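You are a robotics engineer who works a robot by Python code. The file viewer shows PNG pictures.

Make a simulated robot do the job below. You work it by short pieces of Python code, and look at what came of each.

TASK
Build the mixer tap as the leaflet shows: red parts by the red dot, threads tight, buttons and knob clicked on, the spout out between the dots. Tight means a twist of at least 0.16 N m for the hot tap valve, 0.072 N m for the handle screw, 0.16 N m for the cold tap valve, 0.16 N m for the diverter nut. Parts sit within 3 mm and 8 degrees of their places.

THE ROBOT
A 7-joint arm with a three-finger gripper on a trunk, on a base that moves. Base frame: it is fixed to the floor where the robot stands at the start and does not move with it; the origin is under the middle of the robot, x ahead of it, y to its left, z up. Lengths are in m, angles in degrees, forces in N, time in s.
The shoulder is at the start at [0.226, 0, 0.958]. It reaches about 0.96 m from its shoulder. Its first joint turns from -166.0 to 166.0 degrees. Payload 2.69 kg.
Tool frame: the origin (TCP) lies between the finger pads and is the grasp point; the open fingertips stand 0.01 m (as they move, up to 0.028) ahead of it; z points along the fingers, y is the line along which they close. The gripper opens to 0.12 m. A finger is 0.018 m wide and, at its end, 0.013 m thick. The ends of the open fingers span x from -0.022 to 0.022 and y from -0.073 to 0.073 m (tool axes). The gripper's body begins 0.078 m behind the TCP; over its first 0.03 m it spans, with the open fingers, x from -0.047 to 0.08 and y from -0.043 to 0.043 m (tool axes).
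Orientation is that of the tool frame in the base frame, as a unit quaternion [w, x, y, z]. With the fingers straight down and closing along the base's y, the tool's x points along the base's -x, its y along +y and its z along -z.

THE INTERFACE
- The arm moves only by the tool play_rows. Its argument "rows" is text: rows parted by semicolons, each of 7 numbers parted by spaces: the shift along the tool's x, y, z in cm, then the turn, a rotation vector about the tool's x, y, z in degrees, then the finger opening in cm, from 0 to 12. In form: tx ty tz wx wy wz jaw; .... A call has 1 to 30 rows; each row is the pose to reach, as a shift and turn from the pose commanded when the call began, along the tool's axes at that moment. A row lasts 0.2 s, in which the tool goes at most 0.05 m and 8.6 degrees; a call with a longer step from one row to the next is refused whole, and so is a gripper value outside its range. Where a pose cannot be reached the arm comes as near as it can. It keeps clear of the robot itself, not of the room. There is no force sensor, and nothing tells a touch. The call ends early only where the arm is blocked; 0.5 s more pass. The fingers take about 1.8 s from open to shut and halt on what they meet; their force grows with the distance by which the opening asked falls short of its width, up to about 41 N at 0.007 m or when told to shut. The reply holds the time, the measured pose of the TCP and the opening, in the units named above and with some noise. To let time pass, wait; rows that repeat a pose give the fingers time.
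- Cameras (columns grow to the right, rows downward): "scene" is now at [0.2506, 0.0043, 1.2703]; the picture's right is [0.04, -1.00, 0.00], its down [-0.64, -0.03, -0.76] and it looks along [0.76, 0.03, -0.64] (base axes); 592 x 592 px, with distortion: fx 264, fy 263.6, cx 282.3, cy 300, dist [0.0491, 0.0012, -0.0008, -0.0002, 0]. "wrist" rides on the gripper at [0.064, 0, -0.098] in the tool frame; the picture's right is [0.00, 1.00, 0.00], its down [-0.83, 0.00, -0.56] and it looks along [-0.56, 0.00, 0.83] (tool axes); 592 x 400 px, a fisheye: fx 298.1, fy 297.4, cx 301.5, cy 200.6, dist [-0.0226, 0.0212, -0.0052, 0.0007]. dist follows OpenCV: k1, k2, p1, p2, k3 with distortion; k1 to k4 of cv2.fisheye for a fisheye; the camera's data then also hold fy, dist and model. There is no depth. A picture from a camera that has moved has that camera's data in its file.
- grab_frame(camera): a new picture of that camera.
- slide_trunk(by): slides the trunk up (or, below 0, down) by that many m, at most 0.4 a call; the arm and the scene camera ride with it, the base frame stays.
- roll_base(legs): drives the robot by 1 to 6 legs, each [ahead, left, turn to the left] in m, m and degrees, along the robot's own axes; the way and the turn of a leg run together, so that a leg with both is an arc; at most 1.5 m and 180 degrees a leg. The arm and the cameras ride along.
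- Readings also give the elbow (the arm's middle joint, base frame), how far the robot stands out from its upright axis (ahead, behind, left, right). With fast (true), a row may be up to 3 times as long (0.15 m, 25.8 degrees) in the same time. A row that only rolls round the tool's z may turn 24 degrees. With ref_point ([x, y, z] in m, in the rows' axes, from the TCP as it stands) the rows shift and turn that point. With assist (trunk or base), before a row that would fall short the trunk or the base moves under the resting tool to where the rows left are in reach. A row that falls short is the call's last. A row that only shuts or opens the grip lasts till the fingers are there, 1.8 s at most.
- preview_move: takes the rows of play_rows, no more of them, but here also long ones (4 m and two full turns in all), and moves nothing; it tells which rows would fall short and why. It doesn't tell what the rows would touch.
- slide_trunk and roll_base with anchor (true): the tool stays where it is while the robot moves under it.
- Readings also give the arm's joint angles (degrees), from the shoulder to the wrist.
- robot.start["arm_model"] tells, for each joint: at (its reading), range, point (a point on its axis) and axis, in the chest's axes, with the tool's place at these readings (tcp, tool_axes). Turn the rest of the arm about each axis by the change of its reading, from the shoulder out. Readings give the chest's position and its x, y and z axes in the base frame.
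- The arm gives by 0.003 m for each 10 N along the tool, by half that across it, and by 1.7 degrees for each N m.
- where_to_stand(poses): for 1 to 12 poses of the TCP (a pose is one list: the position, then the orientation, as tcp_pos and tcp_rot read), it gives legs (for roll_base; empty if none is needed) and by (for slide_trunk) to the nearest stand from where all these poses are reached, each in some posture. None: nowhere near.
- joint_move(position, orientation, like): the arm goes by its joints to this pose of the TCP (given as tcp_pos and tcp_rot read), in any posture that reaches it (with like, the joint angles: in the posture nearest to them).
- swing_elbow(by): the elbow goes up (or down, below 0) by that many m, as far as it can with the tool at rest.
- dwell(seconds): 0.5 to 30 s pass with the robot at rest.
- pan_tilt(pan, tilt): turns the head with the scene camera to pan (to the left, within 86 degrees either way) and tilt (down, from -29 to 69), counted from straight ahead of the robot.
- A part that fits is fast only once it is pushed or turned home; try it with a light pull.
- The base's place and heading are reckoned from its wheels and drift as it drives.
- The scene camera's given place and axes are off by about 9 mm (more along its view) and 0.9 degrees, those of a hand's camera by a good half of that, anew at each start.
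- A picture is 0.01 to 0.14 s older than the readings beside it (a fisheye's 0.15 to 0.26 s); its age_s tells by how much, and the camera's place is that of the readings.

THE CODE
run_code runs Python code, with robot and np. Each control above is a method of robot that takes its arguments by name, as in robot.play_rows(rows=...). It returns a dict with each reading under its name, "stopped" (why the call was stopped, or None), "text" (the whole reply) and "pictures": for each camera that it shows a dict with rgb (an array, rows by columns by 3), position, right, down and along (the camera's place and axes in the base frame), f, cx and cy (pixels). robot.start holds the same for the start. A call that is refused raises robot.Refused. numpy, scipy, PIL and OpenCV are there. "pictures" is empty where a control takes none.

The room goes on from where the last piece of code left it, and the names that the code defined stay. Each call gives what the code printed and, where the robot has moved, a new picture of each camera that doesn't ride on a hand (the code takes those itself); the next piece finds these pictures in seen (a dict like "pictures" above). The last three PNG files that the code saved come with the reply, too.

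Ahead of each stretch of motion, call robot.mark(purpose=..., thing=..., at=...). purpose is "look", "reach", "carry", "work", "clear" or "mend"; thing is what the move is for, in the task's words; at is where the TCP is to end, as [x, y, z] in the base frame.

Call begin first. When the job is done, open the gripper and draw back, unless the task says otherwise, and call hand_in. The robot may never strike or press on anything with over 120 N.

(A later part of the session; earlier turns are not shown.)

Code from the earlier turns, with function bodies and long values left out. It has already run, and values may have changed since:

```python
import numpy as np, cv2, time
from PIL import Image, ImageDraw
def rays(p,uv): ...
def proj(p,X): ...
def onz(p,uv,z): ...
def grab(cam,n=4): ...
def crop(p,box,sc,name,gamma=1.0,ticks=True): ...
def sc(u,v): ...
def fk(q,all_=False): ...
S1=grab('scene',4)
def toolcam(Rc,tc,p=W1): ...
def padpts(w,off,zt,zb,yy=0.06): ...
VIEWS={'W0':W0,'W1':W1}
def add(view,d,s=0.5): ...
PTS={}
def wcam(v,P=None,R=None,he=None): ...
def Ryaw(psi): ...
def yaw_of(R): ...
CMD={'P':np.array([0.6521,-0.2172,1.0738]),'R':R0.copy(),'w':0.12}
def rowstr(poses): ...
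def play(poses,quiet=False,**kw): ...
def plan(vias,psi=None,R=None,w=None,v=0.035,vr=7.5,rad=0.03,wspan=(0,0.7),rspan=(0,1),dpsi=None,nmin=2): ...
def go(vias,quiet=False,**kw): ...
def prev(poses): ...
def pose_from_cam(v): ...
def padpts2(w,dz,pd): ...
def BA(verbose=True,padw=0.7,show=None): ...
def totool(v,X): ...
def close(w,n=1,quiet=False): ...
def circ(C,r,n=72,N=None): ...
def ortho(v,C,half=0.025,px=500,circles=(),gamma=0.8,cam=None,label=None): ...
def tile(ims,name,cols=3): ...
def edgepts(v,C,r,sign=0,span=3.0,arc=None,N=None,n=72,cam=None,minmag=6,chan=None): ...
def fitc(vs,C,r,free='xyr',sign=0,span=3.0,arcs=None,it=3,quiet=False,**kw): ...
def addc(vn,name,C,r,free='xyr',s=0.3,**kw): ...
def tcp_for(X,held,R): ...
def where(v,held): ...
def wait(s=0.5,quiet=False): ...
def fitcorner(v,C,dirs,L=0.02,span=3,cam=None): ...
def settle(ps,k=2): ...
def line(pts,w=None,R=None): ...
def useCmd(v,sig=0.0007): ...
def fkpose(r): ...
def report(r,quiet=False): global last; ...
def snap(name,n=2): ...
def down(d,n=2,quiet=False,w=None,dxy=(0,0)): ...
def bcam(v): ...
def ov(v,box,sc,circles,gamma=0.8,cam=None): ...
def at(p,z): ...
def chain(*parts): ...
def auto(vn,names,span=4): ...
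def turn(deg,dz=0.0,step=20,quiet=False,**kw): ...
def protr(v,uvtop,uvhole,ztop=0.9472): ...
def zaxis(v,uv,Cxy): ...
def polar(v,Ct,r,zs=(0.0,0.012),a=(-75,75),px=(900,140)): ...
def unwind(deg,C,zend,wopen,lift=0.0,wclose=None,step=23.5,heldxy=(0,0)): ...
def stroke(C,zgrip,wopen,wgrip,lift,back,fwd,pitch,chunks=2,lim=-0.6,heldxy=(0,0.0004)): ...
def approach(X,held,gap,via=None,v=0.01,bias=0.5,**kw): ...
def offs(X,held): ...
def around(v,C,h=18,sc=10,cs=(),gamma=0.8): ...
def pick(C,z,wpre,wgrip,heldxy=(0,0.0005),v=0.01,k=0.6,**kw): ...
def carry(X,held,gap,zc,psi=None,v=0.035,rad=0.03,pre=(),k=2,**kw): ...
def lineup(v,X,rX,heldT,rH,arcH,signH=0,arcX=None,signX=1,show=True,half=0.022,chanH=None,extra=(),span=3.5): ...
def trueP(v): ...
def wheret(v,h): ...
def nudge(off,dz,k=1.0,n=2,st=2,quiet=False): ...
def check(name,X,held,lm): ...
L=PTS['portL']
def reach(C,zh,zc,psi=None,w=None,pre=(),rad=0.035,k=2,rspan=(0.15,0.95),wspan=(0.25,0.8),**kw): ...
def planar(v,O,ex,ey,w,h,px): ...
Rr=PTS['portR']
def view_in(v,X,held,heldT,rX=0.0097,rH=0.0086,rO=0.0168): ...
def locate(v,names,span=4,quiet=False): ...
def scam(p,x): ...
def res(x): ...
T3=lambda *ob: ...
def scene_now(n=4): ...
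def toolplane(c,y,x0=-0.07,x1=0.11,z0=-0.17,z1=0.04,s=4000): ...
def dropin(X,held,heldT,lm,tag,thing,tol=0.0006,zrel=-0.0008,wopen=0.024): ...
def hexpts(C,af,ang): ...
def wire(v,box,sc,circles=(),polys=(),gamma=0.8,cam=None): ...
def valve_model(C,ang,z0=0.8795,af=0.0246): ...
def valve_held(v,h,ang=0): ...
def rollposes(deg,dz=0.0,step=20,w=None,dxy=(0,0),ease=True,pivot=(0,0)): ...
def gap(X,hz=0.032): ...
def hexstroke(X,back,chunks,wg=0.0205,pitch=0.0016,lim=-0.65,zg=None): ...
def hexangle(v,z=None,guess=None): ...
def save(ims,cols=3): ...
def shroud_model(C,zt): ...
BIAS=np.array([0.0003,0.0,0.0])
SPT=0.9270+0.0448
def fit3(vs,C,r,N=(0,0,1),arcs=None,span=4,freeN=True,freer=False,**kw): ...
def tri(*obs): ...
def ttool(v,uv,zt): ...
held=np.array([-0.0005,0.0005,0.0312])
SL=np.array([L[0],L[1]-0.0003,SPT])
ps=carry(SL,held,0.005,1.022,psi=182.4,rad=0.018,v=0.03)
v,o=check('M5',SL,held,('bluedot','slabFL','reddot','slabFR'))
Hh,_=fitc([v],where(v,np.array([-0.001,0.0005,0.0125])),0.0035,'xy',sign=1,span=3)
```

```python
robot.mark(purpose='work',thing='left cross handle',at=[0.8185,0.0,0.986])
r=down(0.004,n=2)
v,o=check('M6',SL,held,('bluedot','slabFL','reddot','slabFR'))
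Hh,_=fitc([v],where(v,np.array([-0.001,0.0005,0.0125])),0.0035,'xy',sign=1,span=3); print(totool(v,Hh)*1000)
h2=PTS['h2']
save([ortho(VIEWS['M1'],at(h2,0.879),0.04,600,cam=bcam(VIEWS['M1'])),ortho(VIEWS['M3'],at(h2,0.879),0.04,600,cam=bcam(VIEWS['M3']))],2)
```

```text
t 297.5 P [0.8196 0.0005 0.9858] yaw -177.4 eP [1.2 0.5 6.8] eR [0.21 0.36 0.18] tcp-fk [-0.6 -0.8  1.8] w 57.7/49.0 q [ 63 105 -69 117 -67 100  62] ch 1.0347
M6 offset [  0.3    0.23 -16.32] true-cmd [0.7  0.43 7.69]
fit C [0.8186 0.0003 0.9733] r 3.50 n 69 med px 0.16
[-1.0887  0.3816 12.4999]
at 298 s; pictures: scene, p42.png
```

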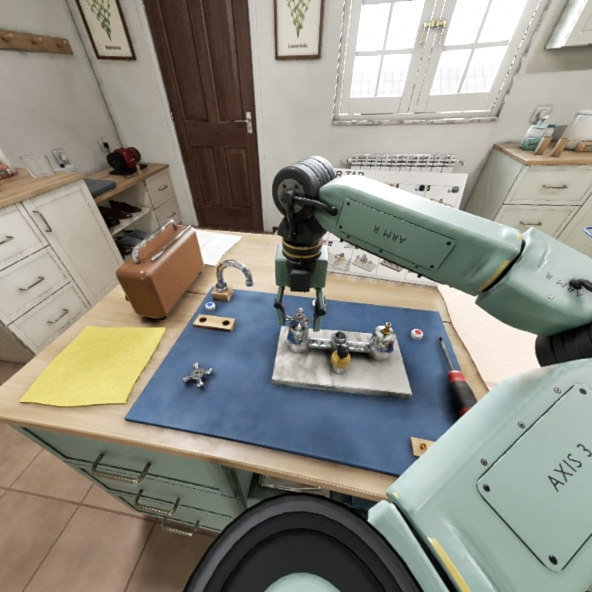

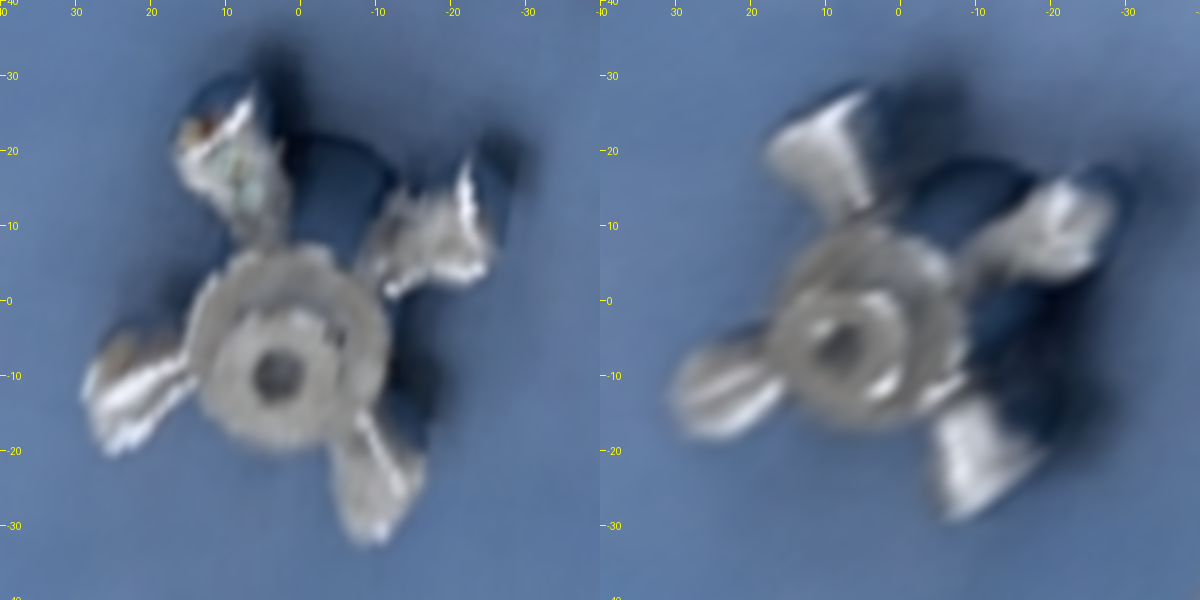

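```python
robot.mark(purpose='reach',thing='second cross handle',at=[0.7421,0.2041,0.935])
p0=CMD['P'].copy()
ps=chain(lambda:line([p0+[0.0005,0.0003,0.0068]])+line([p0+[0.0005,0.0003,0.007]],w=0.072), lambda:reach(h2,0.937,1.022,psi=155,rad=0.022,rspan=(0.3,0.95)))
play(ps)
v=snap('M7',4)
save([Image.fromarray(np.clip(v['rgb'],0,255).astype(np.uint8)).resize((1184,800),Image.LANCZOS),crop(v,(240,90,360,210),6.6,None,1.0)],2)
```

```text
t 302.0 P [0.7405 0.2033 0.9363] yaw 155.0 eP [-1.3 -0.8 -0.7] eR [-0.25  0.03  0.02] tcp-fk [-0.5 -0.2  0.9] w 71.5/72.0 q [ 33 106 -75 124 -68  93  69] ch 1.0323
at 302 s; pictures: scene
```

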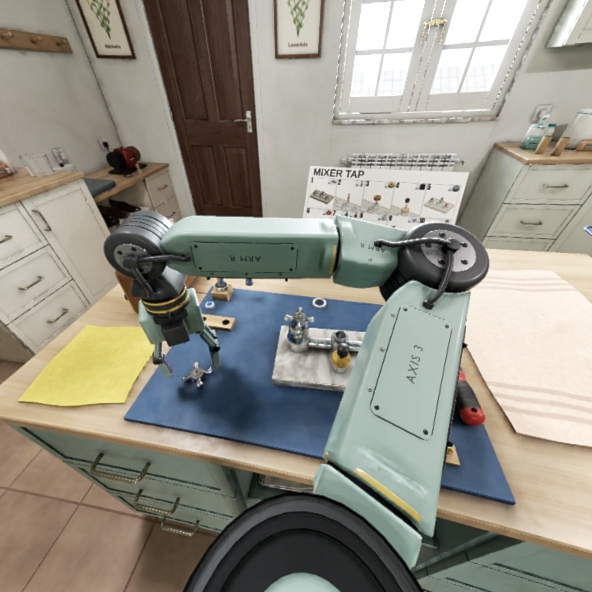

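```python
v=VIEWS['M7']
Hh,_=fitc([v],at(h2,0.887),0.0035,'xy',sign=1,span=4); print(totool(v,Hh)*1000)
save([ov(v,(240,90,360,210),7,[(Hh,0.0035),(at(Hh,0.8832),0.013),(Hh,0.008,'cyan')],cam=wcam(v),gamma=1)],1)
```

```text
fit C [0.7422 0.202  0.887 ] r 3.50 n 65 med px 0.61
[ 0.905   1.6641 49.3331]
at 302 s; pictures: p44.png
```

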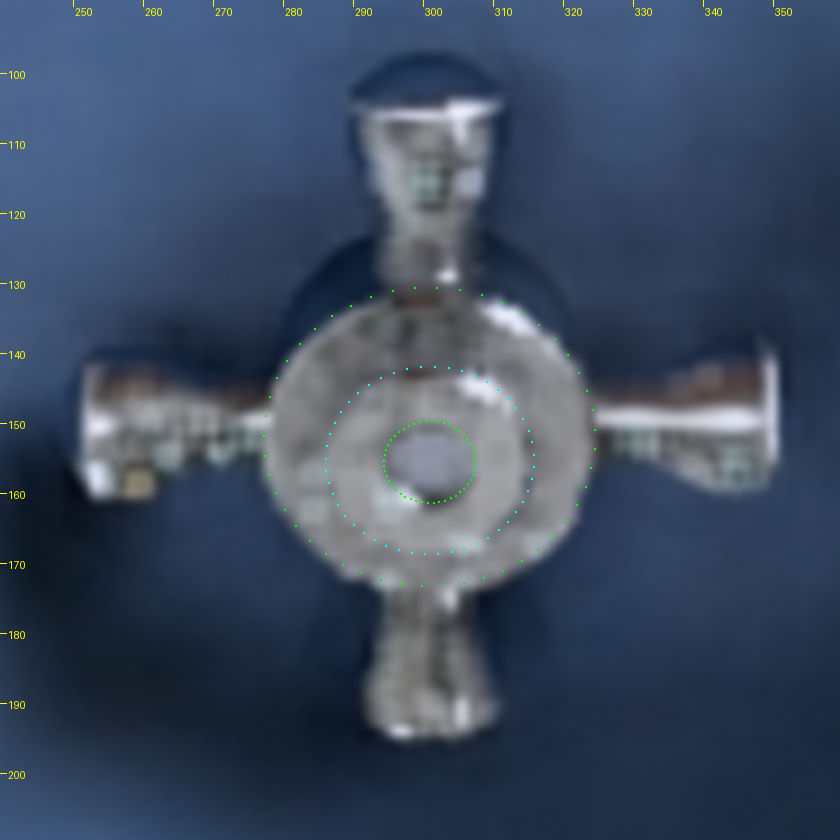

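```python
C=Hh.copy()
r=pick(C,0.9002,0.067,0.049,heldxy=(0,0.0004),k=0.3,v=0.014,psi=154)
v=snap('M8',4)
Hh,_=fitc([v],where(v,np.array([-0.001,0.0005,0.0125])),0.0035,'xy',sign=1,span=4); print(totool(v,Hh)*1000)
save([ov(v,(220,110,380,250),6,[(Hh,0.0035),(Hh-[0,0,0.0038],0.013),(Hh,0.008,'cyan')],cam=wcam(v),gamma=1)],1)
```

```text
t 304.1 P [0.742  0.2035 0.8999] yaw 154.3 eP [-0.4  0.9 -0.5] eR [-0.16  0.    0.27] tcp-fk [-1.2 -1.   0.6] w 57.7/49.0 q [ 33 104 -79 126 -73  91  69] ch 1.0326
fit C [0.7413 0.2028 0.8874] r 3.50 n 72 med px 0.27
[-0.971   0.3051 12.4995]
at 304 s; pictures: scene, p45.png
```

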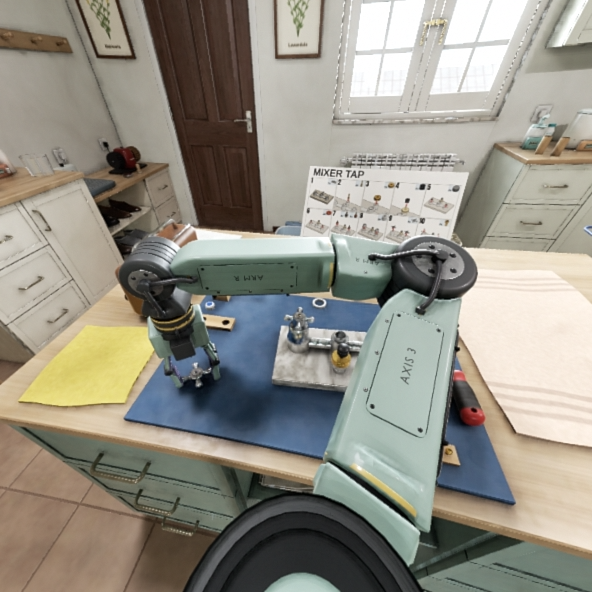

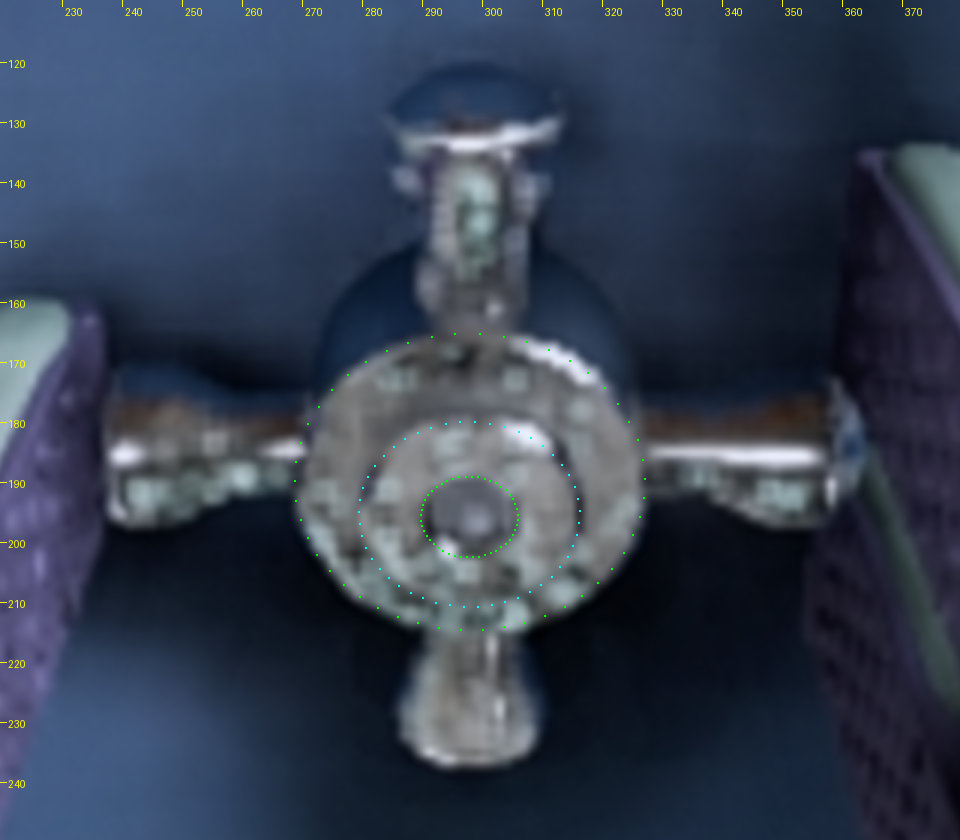

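```python
held=np.array([-0.0005,0.0004,0.0312])
SR=np.array([Rr[0],Rr[1],SPT]); 
robot.mark(purpose='carry',thing='right cross handle',at=[0.8057,-0.170,0.987])
P=tcp_for(SR+[0,0,0.005],held,Ryaw(183.8))-BIAS
ps=settle(plan([CMD['P']+[0.003,-0.015,0.13],at(P,1.03),P],psi=183.8,rad=0.07,v=0.035),2)
print(np.array([p[0] for p in ps]).round(3))
play(ps)
v,o=check('M9',SR,held,('bluedot','slabFL','reddot','slabFR','redbtn','portC'))
save([ov(v,(0,0,592,400),2,[(PTS['bluedot'],0.008),(PTS['portC'],0.0104),(PTS['reddot'],0.008),(at(Rr,0.95),0.0183),(at(Rr,0.914),0.0245)])],1)
```

```text
[[ 0.742  0.202  0.903]
 [ 0.743  0.201  0.912]
 [ 0.743  0.2    0.926]
 [ 0.743  0.197  0.946]
 [ 0.744  0.194  0.971]
 [ 0.746  0.183  1.   ]
 [ 0.75   0.158  1.023]
 [ 0.756  0.125  1.03 ]
 [ 0.762  0.091  1.03 ]
 [ 0.767  0.057  1.03 ]
 [ 0.773  0.024  1.03 ]
 [ 0.779 -0.01   1.03 ]
 [ 0.785 -0.044  1.03 ]
 [ 0.79  -0.078  1.03 ]
 [ 0.796 -0.109  1.03 ]
 [ 0.8   -0.134  1.028]
 [ 0.803 -0.153  1.025]
 [ 0.805 -0.166  1.018]
 [ 0.806 -0.169  1.011]
 [ 0.806 -0.17   1.008]
 [ 0.806 -0.17   1.008]
 [ 0.806 -0.17   1.008]]
t 308.6 P [ 0.806  -0.1679  1.0069] yaw -176.1 eP [ 0.1  1.7 -1.1] eR [-0.05  0.    0.1 ] tcp-fk [-0.9 -0.8  2. ] w 57.7/49.0 q [ 84 108 -69 111 -66 102  37] ch 1.0337
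M9 offset [0.01 1.64 5.21] true-cmd [0.32 1.65 0.21]
at 309 s; pictures: scene, p46.png
```

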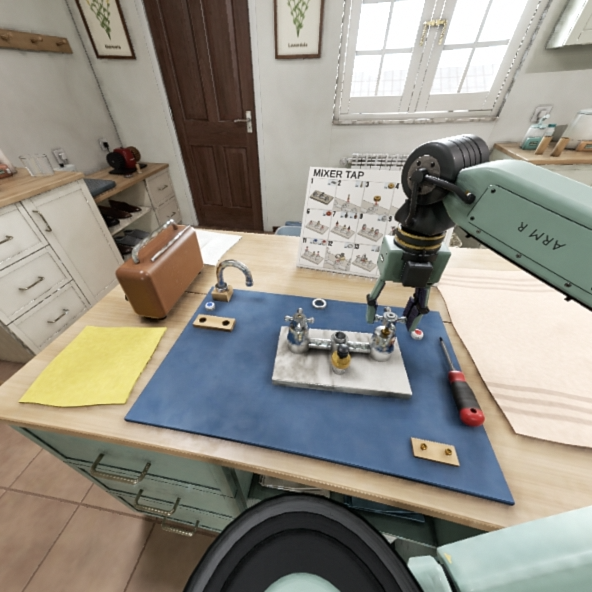

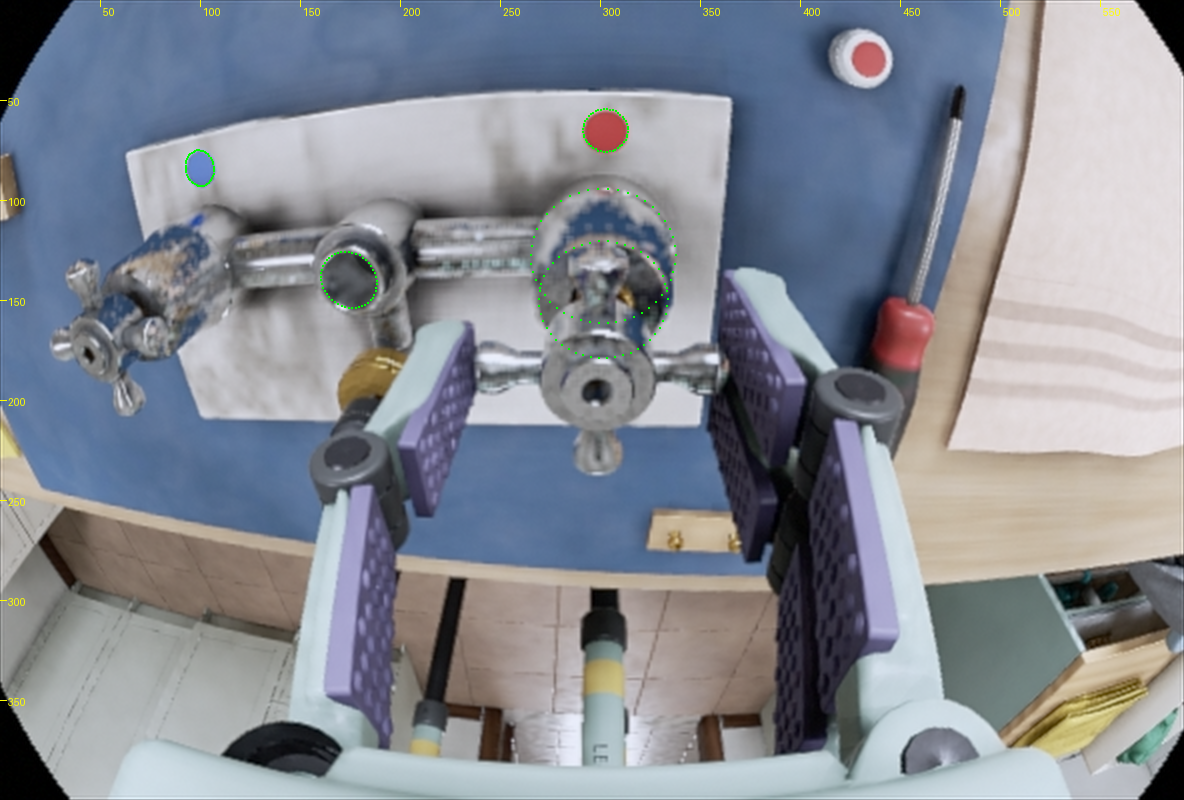

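```python
p0=CMD['P'].copy()
r=play(line([p0+[0,-0.0011,-0.002],p0+[0,-0.0014,-0.004],p0+[0,-0.0014,-0.006],p0+[0,-0.0014,-0.008],p0+[0,-0.0014,-0.009]]))
v,o=check('M10',SR,held,('bluedot','slabFL','reddot','slabFR','redbtn','portC'))
Hh,_=fitc([v],where(v,np.array([-0.001,0.0005,0.0125])),0.0035,'xy',sign=1,span=3); print(totool(v,Hh)*1000)
```

```text
t 310.1 P [ 0.8064 -0.17    0.9989] yaw -176.1 eP [ 0.5  1.  -0.1] eR [ 0.11 -0.05  0.09] tcp-fk [-0.6  0.5  2.1] w 57.7/49.0 q [ 84 107 -70 111 -66 101  37] ch 1.0334
M10 offset [ 1.48 -0.93  1.67] true-cmd [1.8  0.39 5.67]
fit C [ 0.8058 -0.1704  0.9864] r 3.50 n 67 med px 0.32
[-0.531   0.4851 12.4996]
at 310 s; pictures: scene
```

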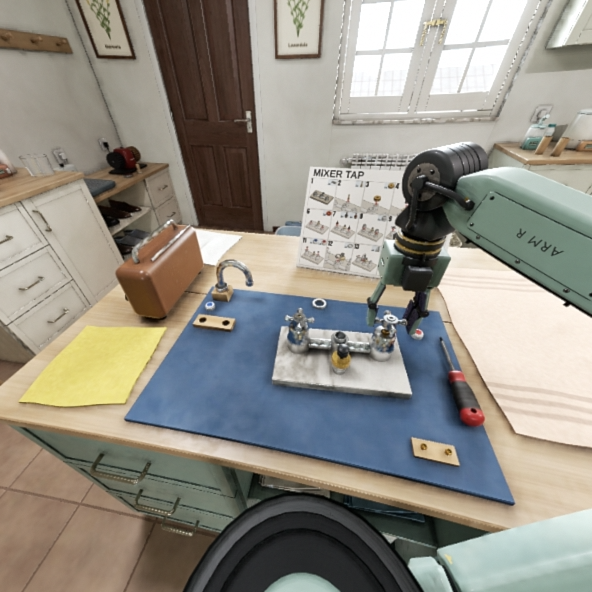

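```python
wait(0.5)
v=snap('M11',3); locate(v,('bluedot','slabFL','reddot','slabFR','portC')); print((wheret(v,held)-SR)*1000)
Hh,_=fitc([v],where(v,np.array([-0.001,0.0005,0.0125])),0.0035,'xy',sign=1,span=3); print(totool(v,Hh)*1000)
save([ov(v,(0,0,592,400),2,[(PTS['bluedot'],0.008),(PTS['portC'],0.0104),(PTS['reddot'],0.008),(PTS['redbtn'],0.007),(at(Rr,0.95),0.0183),(at(Rr,0.914),0.0245)])],1)
```

```text
t 310.6 P [ 0.8064 -0.17    0.9992] yaw -176.1 eP [0.5 1.  0.2] eR [ 0.11 -0.05  0.09] tcp-fk [-0.7  0.5  1.8] w 57.7/49.0 q [ 84 107 -70 111 -66 101  37] ch 1.0337
M11 pic pose [ 0.8069 -0.171   0.9997] dv [ 0.57 -0.96  0.53] [ 0.   -0.    0.03] res [ 0.3  1.  -0.9 -0.2  0.8 -0.2 -0.3 -0.2 -0.4 -0.3]
[ 0.7061 -1.3006 -3.3075]
fit C [ 0.8059 -0.1704  0.9867] r 3.50 n 65 med px 0.53
[-0.455   0.4914 12.4995]
at 311 s; pictures: scene, p47.png
```

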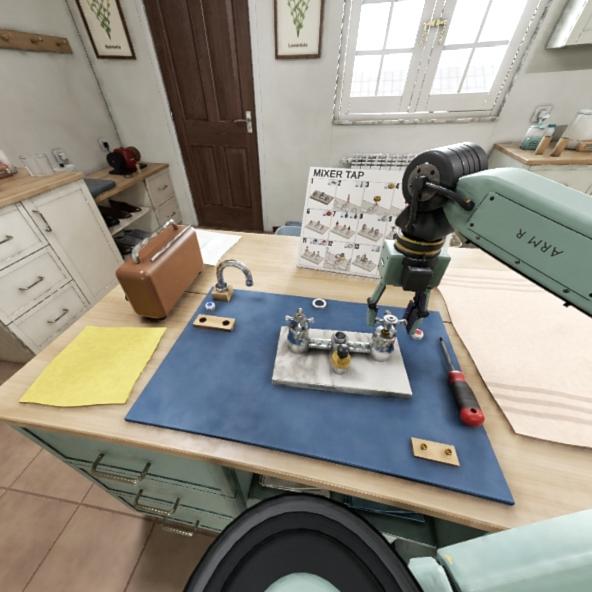

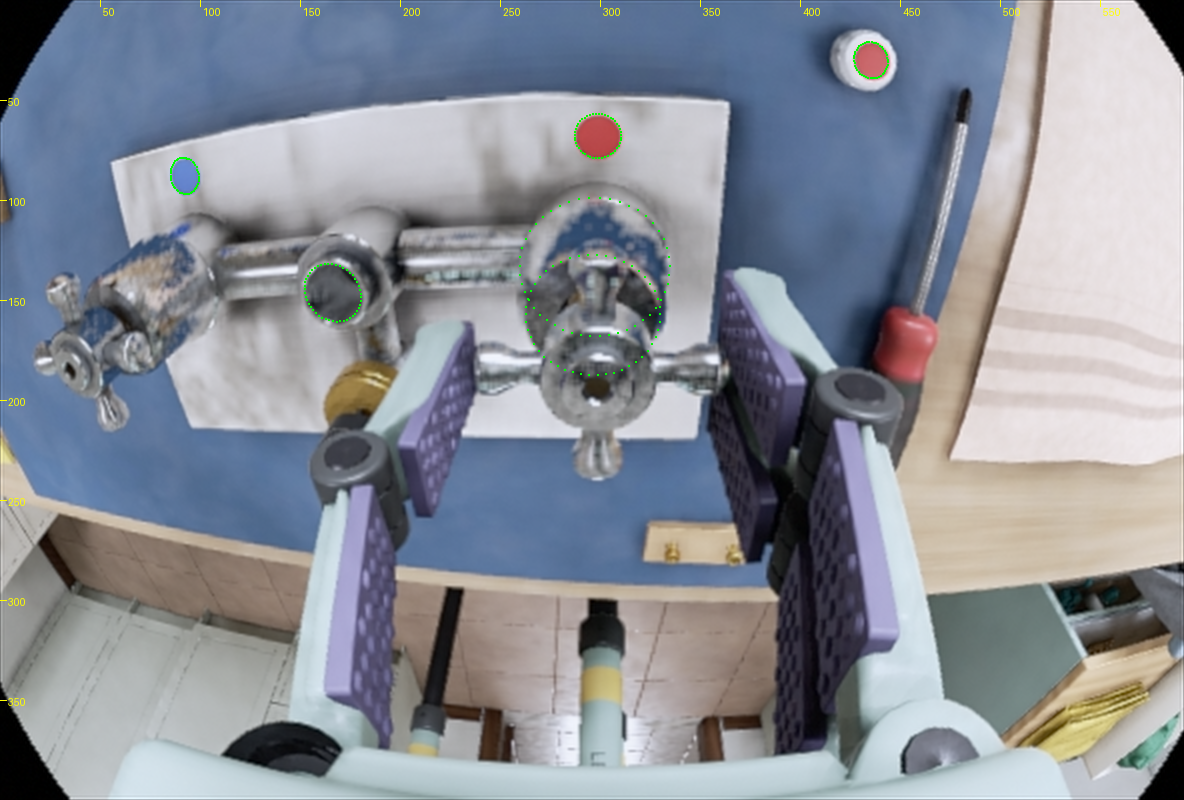

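```python
save([crop(VIEWS['M9'],(230,100,370,250),5.5,None,0.9),crop(VIEWS['M11'],(230,100,370,250),5.5,None,0.9)],2)
```

```text
at 311 s; pictures: p48.png
```

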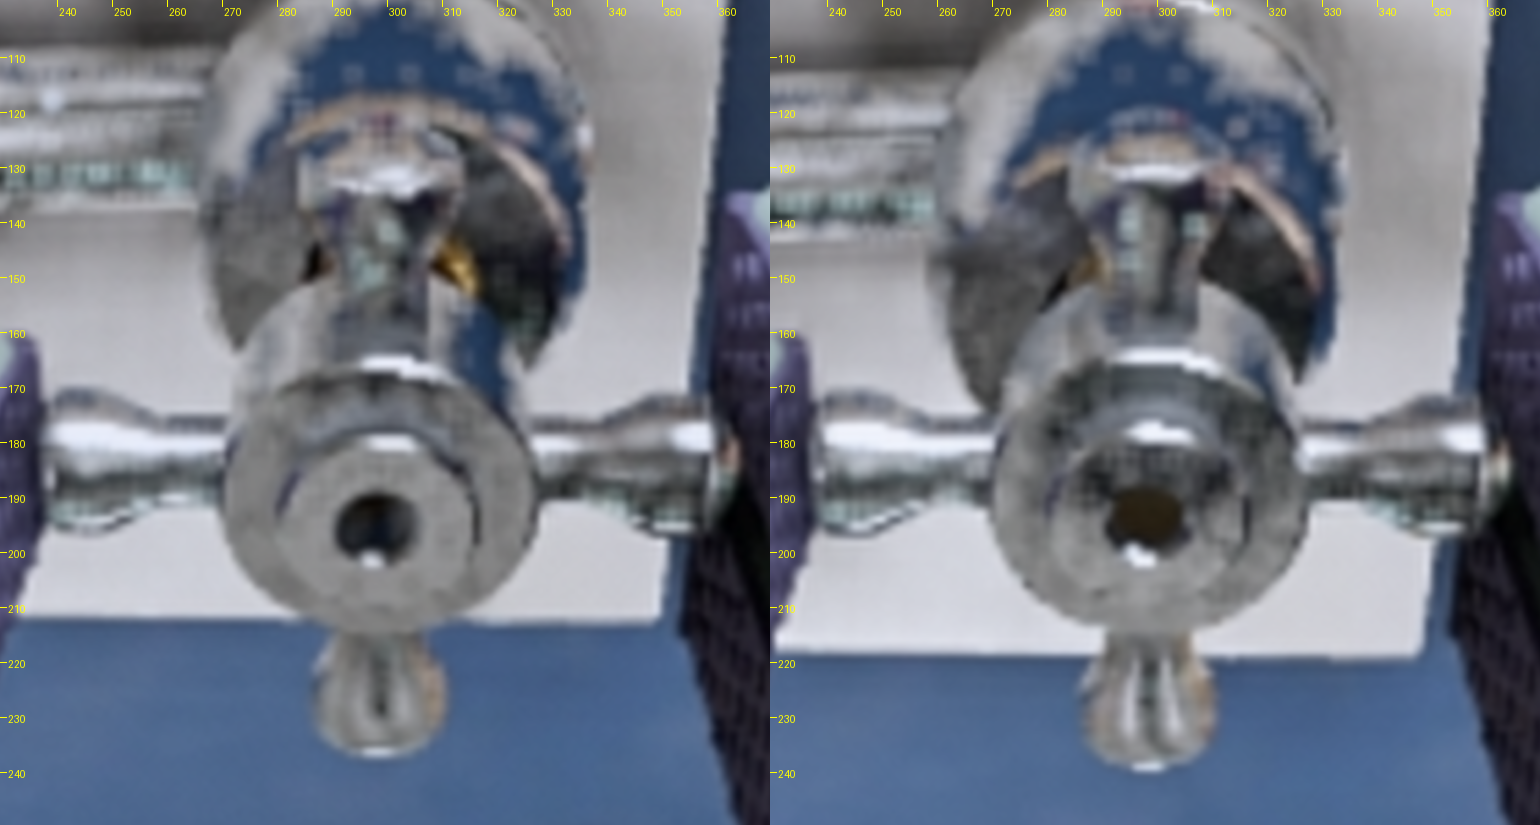

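```python
r=down(0.005,n=2,dxy=(-0.0011,0.0004))
if r['eP'][2]<2.5:
    r=down(0.008,n=3)
wait(0.5)
v=snap('M12',3); locate(v,('bluedot','slabFL','reddot','slabFR','portC')); print((wheret(v,held)-SR)*1000)
Hh,_=fitc([v],where(v,np.array([-0.001,0.0005,0.0125])),0.0035,'xy',sign=1,span=3); print(totool(v,Hh)*1000)
save([crop(VIEWS['M5'],(230,100,370,250),5.5,None,0.9),crop(v,(230,100,370,250),5.5,None,0.9)],2)
```

```text
t 311.7 P [ 0.8051 -0.1693  0.9932] yaw -176.1 eP [ 0.3  1.2 -0.8] eR [0.07 0.08 0.09] tcp-fk [-0.4 -0.8  0.7] w 57.7/49.0 q [ 84 107 -70 112 -67 101  37] ch 1.0337
t 312.5 P [ 0.8047 -0.1691  0.9876] yaw -176.2 eP [-0.1  1.5  1.6] eR [ 0.06  0.39 -0.01] tcp-fk [-0.  -1.7  1.6] w 57.7/49.0 q [ 85 106 -71 113 -67 100  37] ch 1.0338
t 313.0 P [ 0.805  -0.1694  0.9874] yaw -176.1 eP [0.2 1.2 1.4] eR [0.19 0.39 0.08] tcp-fk [-0.4 -1.5  1.8] w 57.7/49.0 q [ 85 106 -71 113 -67 100  37] ch 1.0337
M12 pic pose [ 0.8052 -0.1704  0.9877] dv [ 0.19 -0.99  0.37] [ 0.01 -0.01  0.1 ] res [ 0.4  0.4 -0.7  1.1  0.4 -0.6 -0.2 -0.2 -0.1 -0. ]
[ -0.7584  -0.7162 -15.2684]
fit C [ 0.8046 -0.1698  0.9749] r 3.50 n 61 med px 0.61
[-0.4874  0.434  12.5037]
at 313 s; pictures: scene, p49.png
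```

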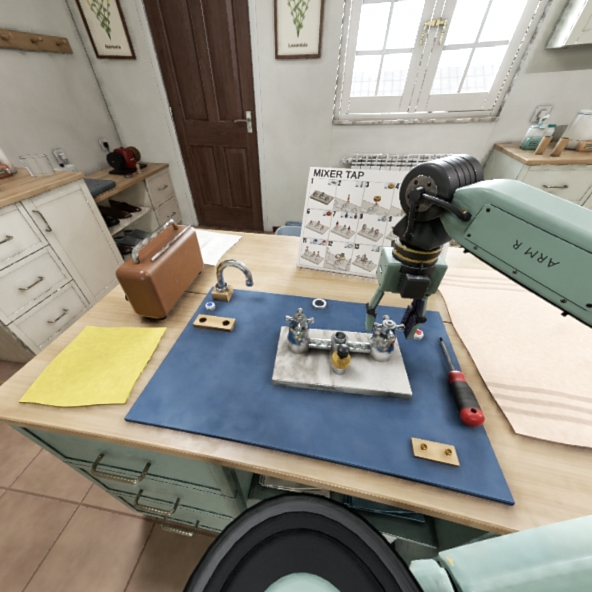

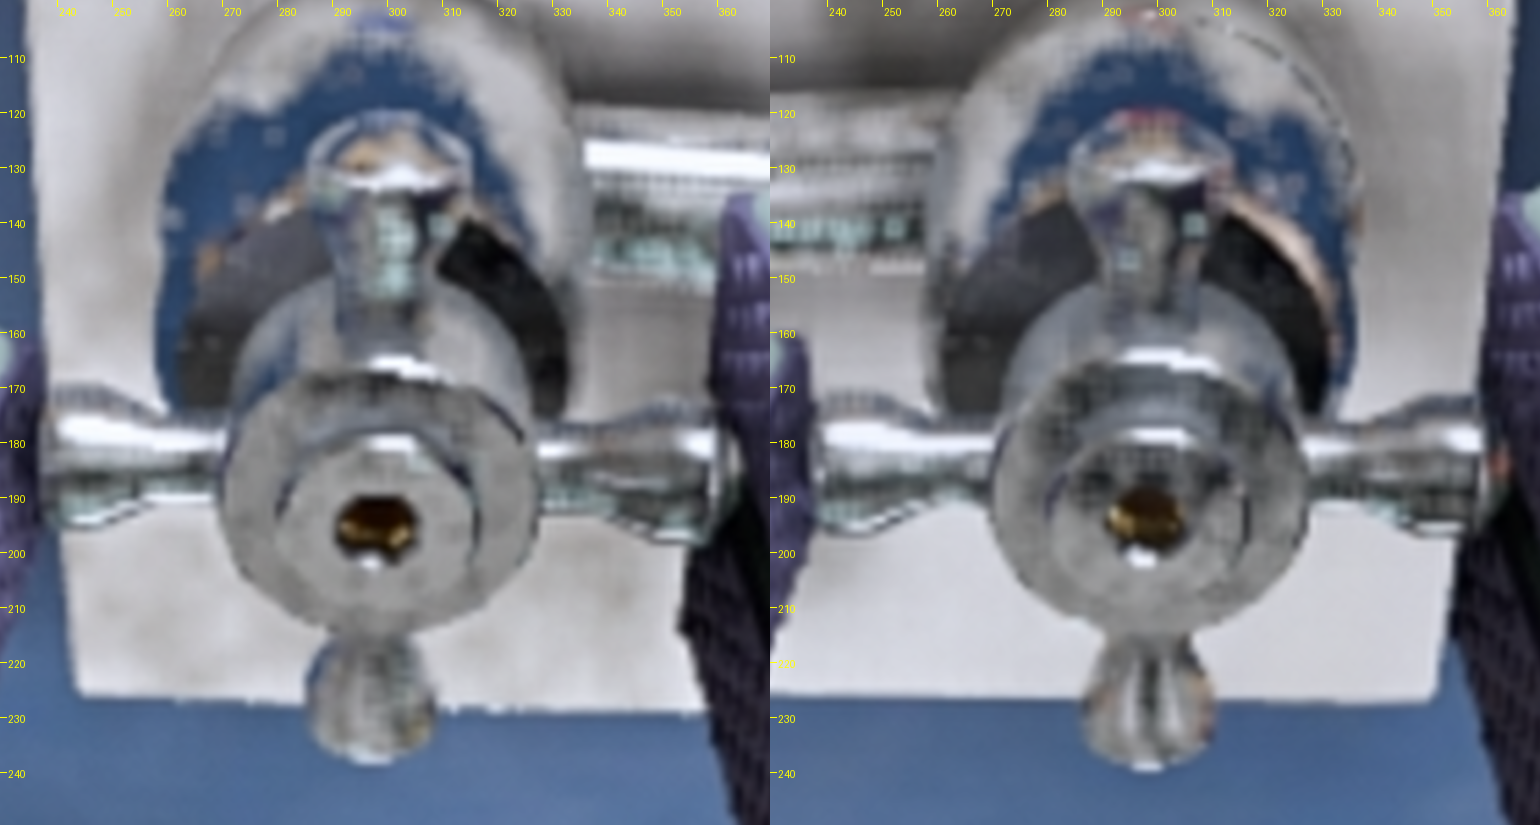

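```python
robot.mark(purpose='work',thing='right cross handle',at=[0.8057,-0.170,0.986])
r=down(0.0065,n=3,dxy=(0,0.0002))
wait(0.5)
v=snap('M13',3); locate(v,('bluedot','slabFL','reddot','slabFR','portC')); print((wheret(v,held)-SR)*1000)
Hh,_=fitc([v],where(v,np.array([-0.001,0.0005,0.0125])),0.0035,'xy',sign=1,span=3); print(totool(v,Hh)*1000)
save([crop(VIEWS['M6'],(230,100,370,250),5.5,None,0.9),crop(v,(230,100,370,250),5.5,None,0.9)],2)
```

```text
t 313.9 P [ 0.805 -0.169  0.986] yaw -176.2 eP [0.2 1.4 6.5] eR [-0.02  0.26  0.02] tcp-fk [-0.9 -0.4  0.9] w 57.7/49.0 q [ 84 106 -71 113 -68 100  37] ch 1.0346
t 314.4 P [ 0.805  -0.169   0.9858] yaw -176.2 eP [0.2 1.4 6.3] eR [-0.02  0.26  0.02] tcp-fk [-0.9 -0.4  0.9] w 57.7/49.0 q [ 84 106 -71 113 -68 100  37] ch 1.0344
M13 pic pose [ 0.805  -0.17    0.9864] dv [ 0.05 -0.97  0.62] [0.02 0.   0.05] res [ 0.1  0.5 -0.8  1.1  0.8  0.2 -0.2 -0.5 -0.2 -0.7]
[ -1.0342  -0.3659 -16.5903]
fit C [ 0.8034 -0.1693  0.9733] r 3.50 n 70 med px 0.28
[-1.6571  0.4506 12.497 ]
at 314 s; pictures: scene, p50.png
```

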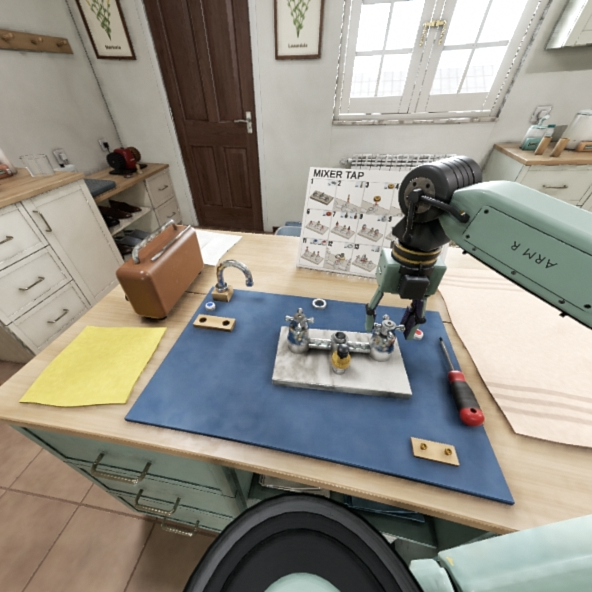

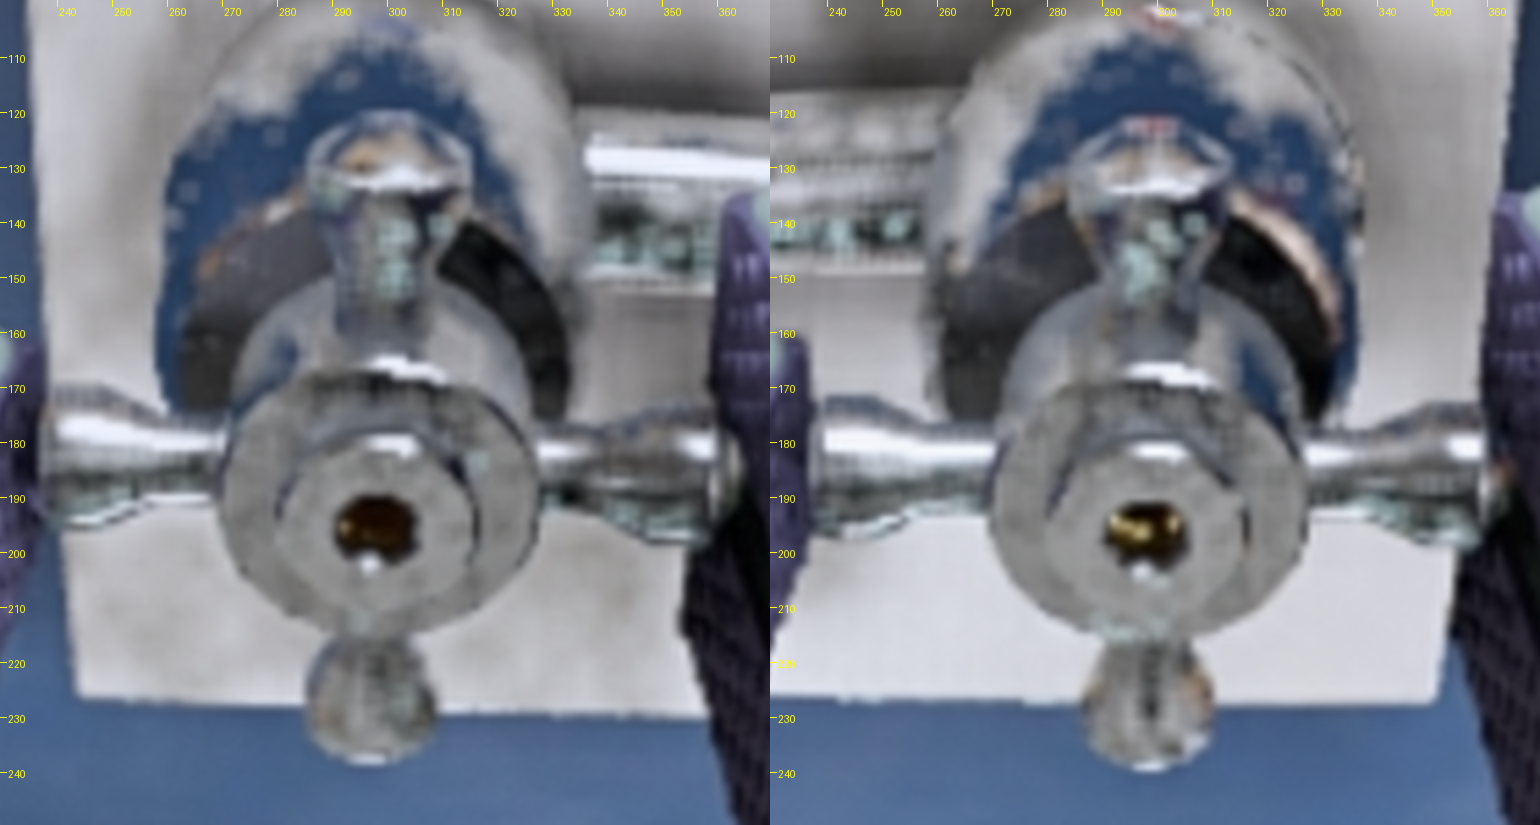

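```python
s=grab('scene',8)
save([crop(s,(290,160,420,290),8,None,1.0)],1)
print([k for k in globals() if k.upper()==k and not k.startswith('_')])
import os; print(sorted(os.listdir('/workdir/runs/start0'))[:200])
```

```text
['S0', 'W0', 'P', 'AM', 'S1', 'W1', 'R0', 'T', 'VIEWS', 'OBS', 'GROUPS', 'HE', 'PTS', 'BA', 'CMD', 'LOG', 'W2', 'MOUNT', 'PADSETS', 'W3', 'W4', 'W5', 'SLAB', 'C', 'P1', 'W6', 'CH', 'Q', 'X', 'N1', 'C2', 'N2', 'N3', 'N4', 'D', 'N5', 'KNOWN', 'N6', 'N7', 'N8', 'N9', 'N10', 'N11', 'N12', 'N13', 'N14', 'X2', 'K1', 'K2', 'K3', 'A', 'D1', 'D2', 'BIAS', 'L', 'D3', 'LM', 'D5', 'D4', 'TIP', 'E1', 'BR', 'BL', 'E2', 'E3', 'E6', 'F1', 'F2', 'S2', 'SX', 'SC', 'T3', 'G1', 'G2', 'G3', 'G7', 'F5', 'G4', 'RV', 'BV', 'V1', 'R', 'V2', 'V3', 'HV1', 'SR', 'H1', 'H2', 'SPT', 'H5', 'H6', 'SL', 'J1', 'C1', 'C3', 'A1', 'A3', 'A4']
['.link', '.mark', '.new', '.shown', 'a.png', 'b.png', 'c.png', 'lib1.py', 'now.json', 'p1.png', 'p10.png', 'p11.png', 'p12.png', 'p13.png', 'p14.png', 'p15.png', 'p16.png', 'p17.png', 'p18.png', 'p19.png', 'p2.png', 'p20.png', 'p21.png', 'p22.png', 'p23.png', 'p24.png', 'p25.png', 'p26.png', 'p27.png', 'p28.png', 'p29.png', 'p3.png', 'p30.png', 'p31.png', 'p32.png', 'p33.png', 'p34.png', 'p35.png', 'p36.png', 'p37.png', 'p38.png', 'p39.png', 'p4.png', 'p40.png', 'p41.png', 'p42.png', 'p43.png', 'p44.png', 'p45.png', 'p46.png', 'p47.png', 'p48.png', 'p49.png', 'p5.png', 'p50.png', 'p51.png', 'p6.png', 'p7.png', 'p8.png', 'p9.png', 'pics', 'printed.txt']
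at 314 s; pictures: p51.png
```

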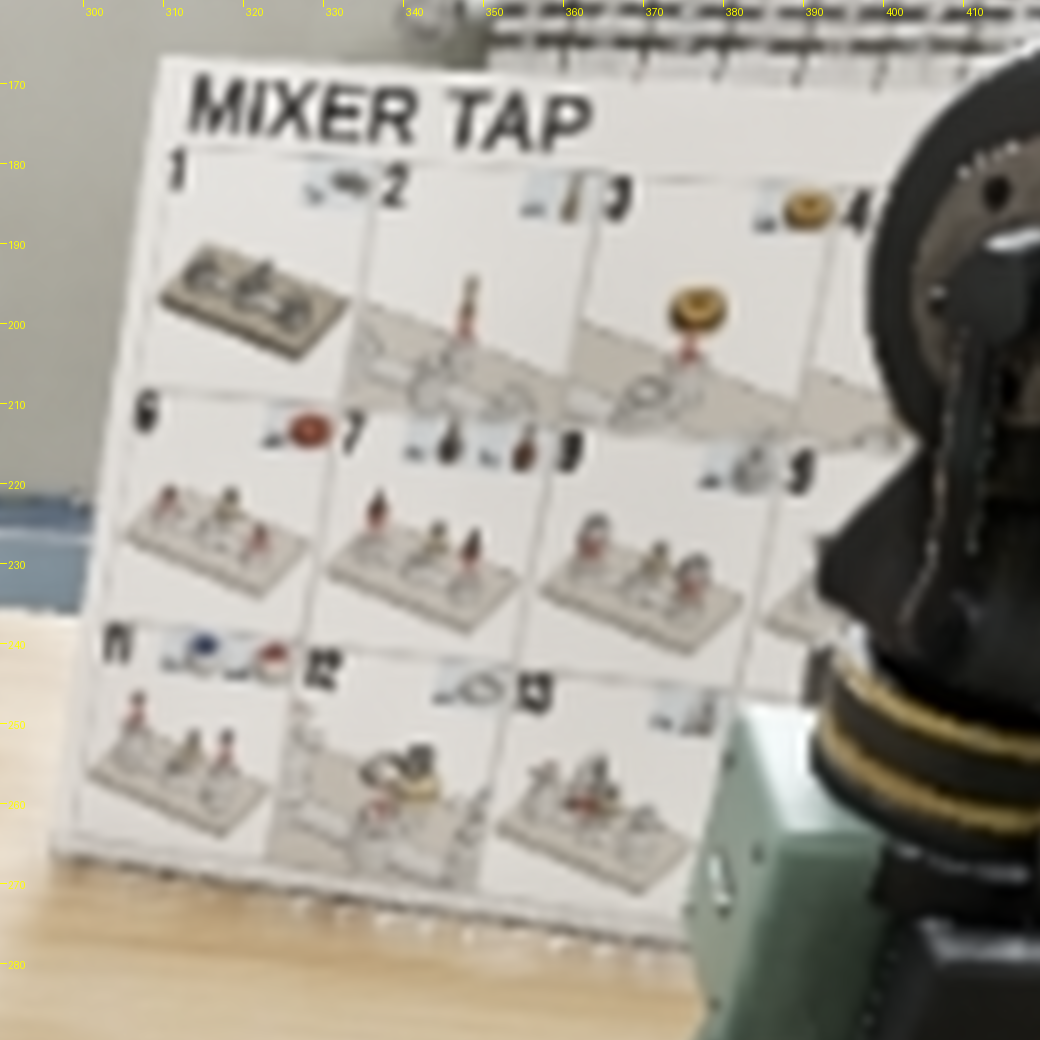

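```python
Xl=np.array([1.13,-0.37,0.98])
res=[]
for k,vv in VIEWS.items():
    c=wcam(vv); uv=proj(c,Xl[None])[0]; d=np.linalg.norm(Xl-c['position'])
    if 0<uv[0]<592 and 0<uv[1]<400 and (Xl-c['position'])@c['along']>0: res.append((round(d,3),k,uv.round()))
print(sorted(res)[:15])
ks=[r[1] for r in sorted(res)[:4]]
save([Image.fromarray(np.clip(VIEWS[k]['rgb'],0,255).astype(np.uint8)) for k in ks],2)
```

```text
[(np.float64(0.342), 'N1', array([ 38., 374.])), (np.float64(0.426), 'E5', array([573., 354.])), (np.float64(0.426), 'E6', array([573., 354.])), (np.float64(0.427), 'E4', array([572., 351.])), (np.float64(0.427), 'F3', array([573., 353.])), (np.float64(0.427), 'F4', array([573., 355.])), (np.float64(0.427), 'F5', array([573., 355.])), (np.float64(0.428), 'E3', array([571., 352.])), (np.float64(0.44), 'V4', array([ 75., 373.])), (np.float64(0.441), 'V3', array([ 77., 371.])), (np.float64(0.541), 'W4', array([139., 392.])), (np.float64(0.6), 'W1', array([218., 386.]))]
at 314 s; pictures: p52.png
```

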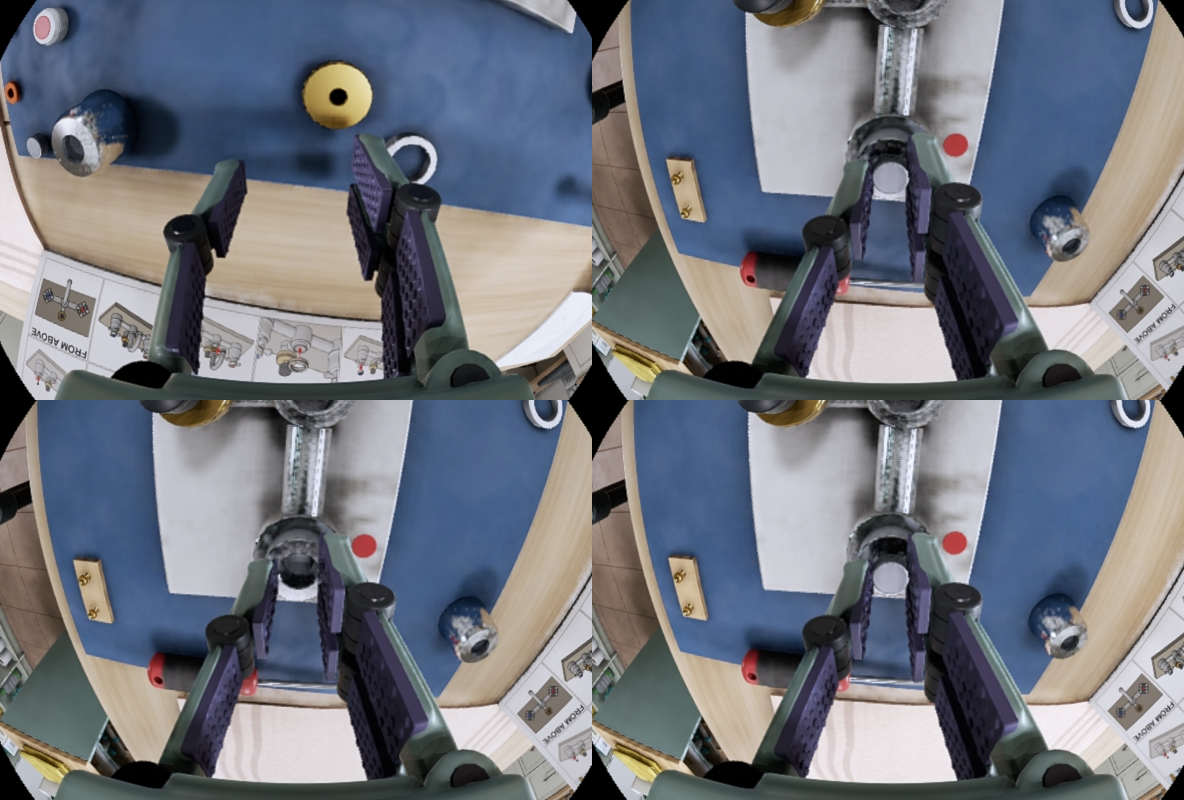

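```python
print([ (k,type(globals()[k])) for k in ['S0','S1','S2','SC']])
ims=[]
for k in ['S2','SC','S1']:
    o=globals()[k]
    if isinstance(o,dict) and 'rgb' in o: ims.append(Image.fromarray(np.clip(o['rgb'],0,255).astype(np.uint8)))
n1=crop(VIEWS['N1'],(10,250,400,400),3,None,1.0,ticks=False).rotate(180)
save(ims,3); save([n1],1)
```

```text
[('S0', <class 'dict'>), ('S1', <class 'dict'>), ('S2', <class 'dict'>), ('SC', <class 'dict'>)]
at 314 s; pictures: p53.png, p54.png
```

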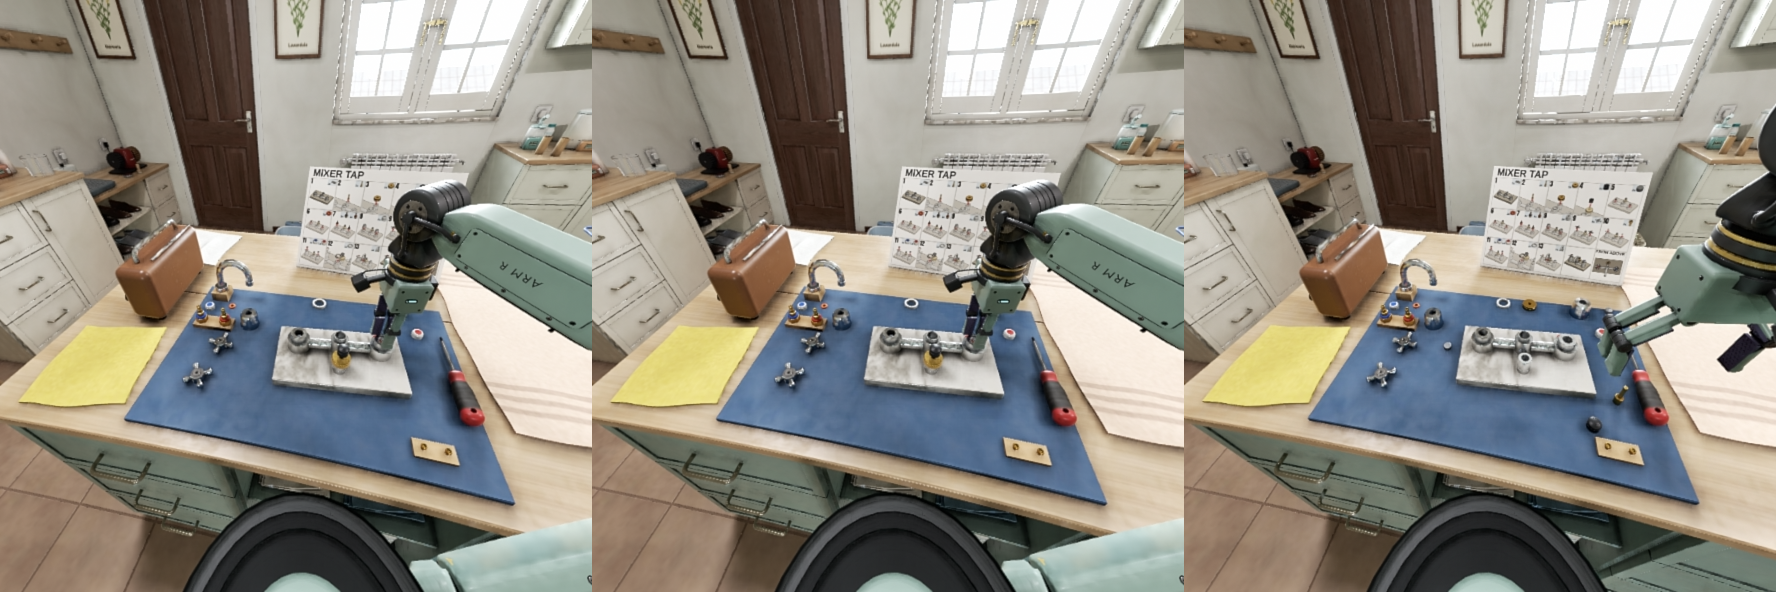

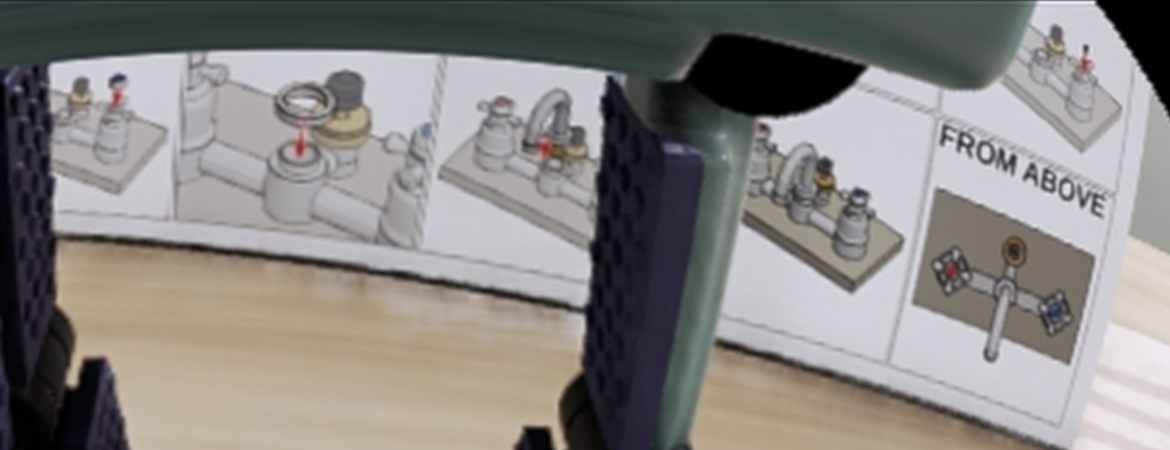

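```python
save([crop(S1,(380,170,480,290),9,None,1.0),crop(VIEWS['N1'],(0,240,130,400),6.75,None,1.0,ticks=False).rotate(180)],2)
```

```text
at 314 s; pictures: p55.png
```

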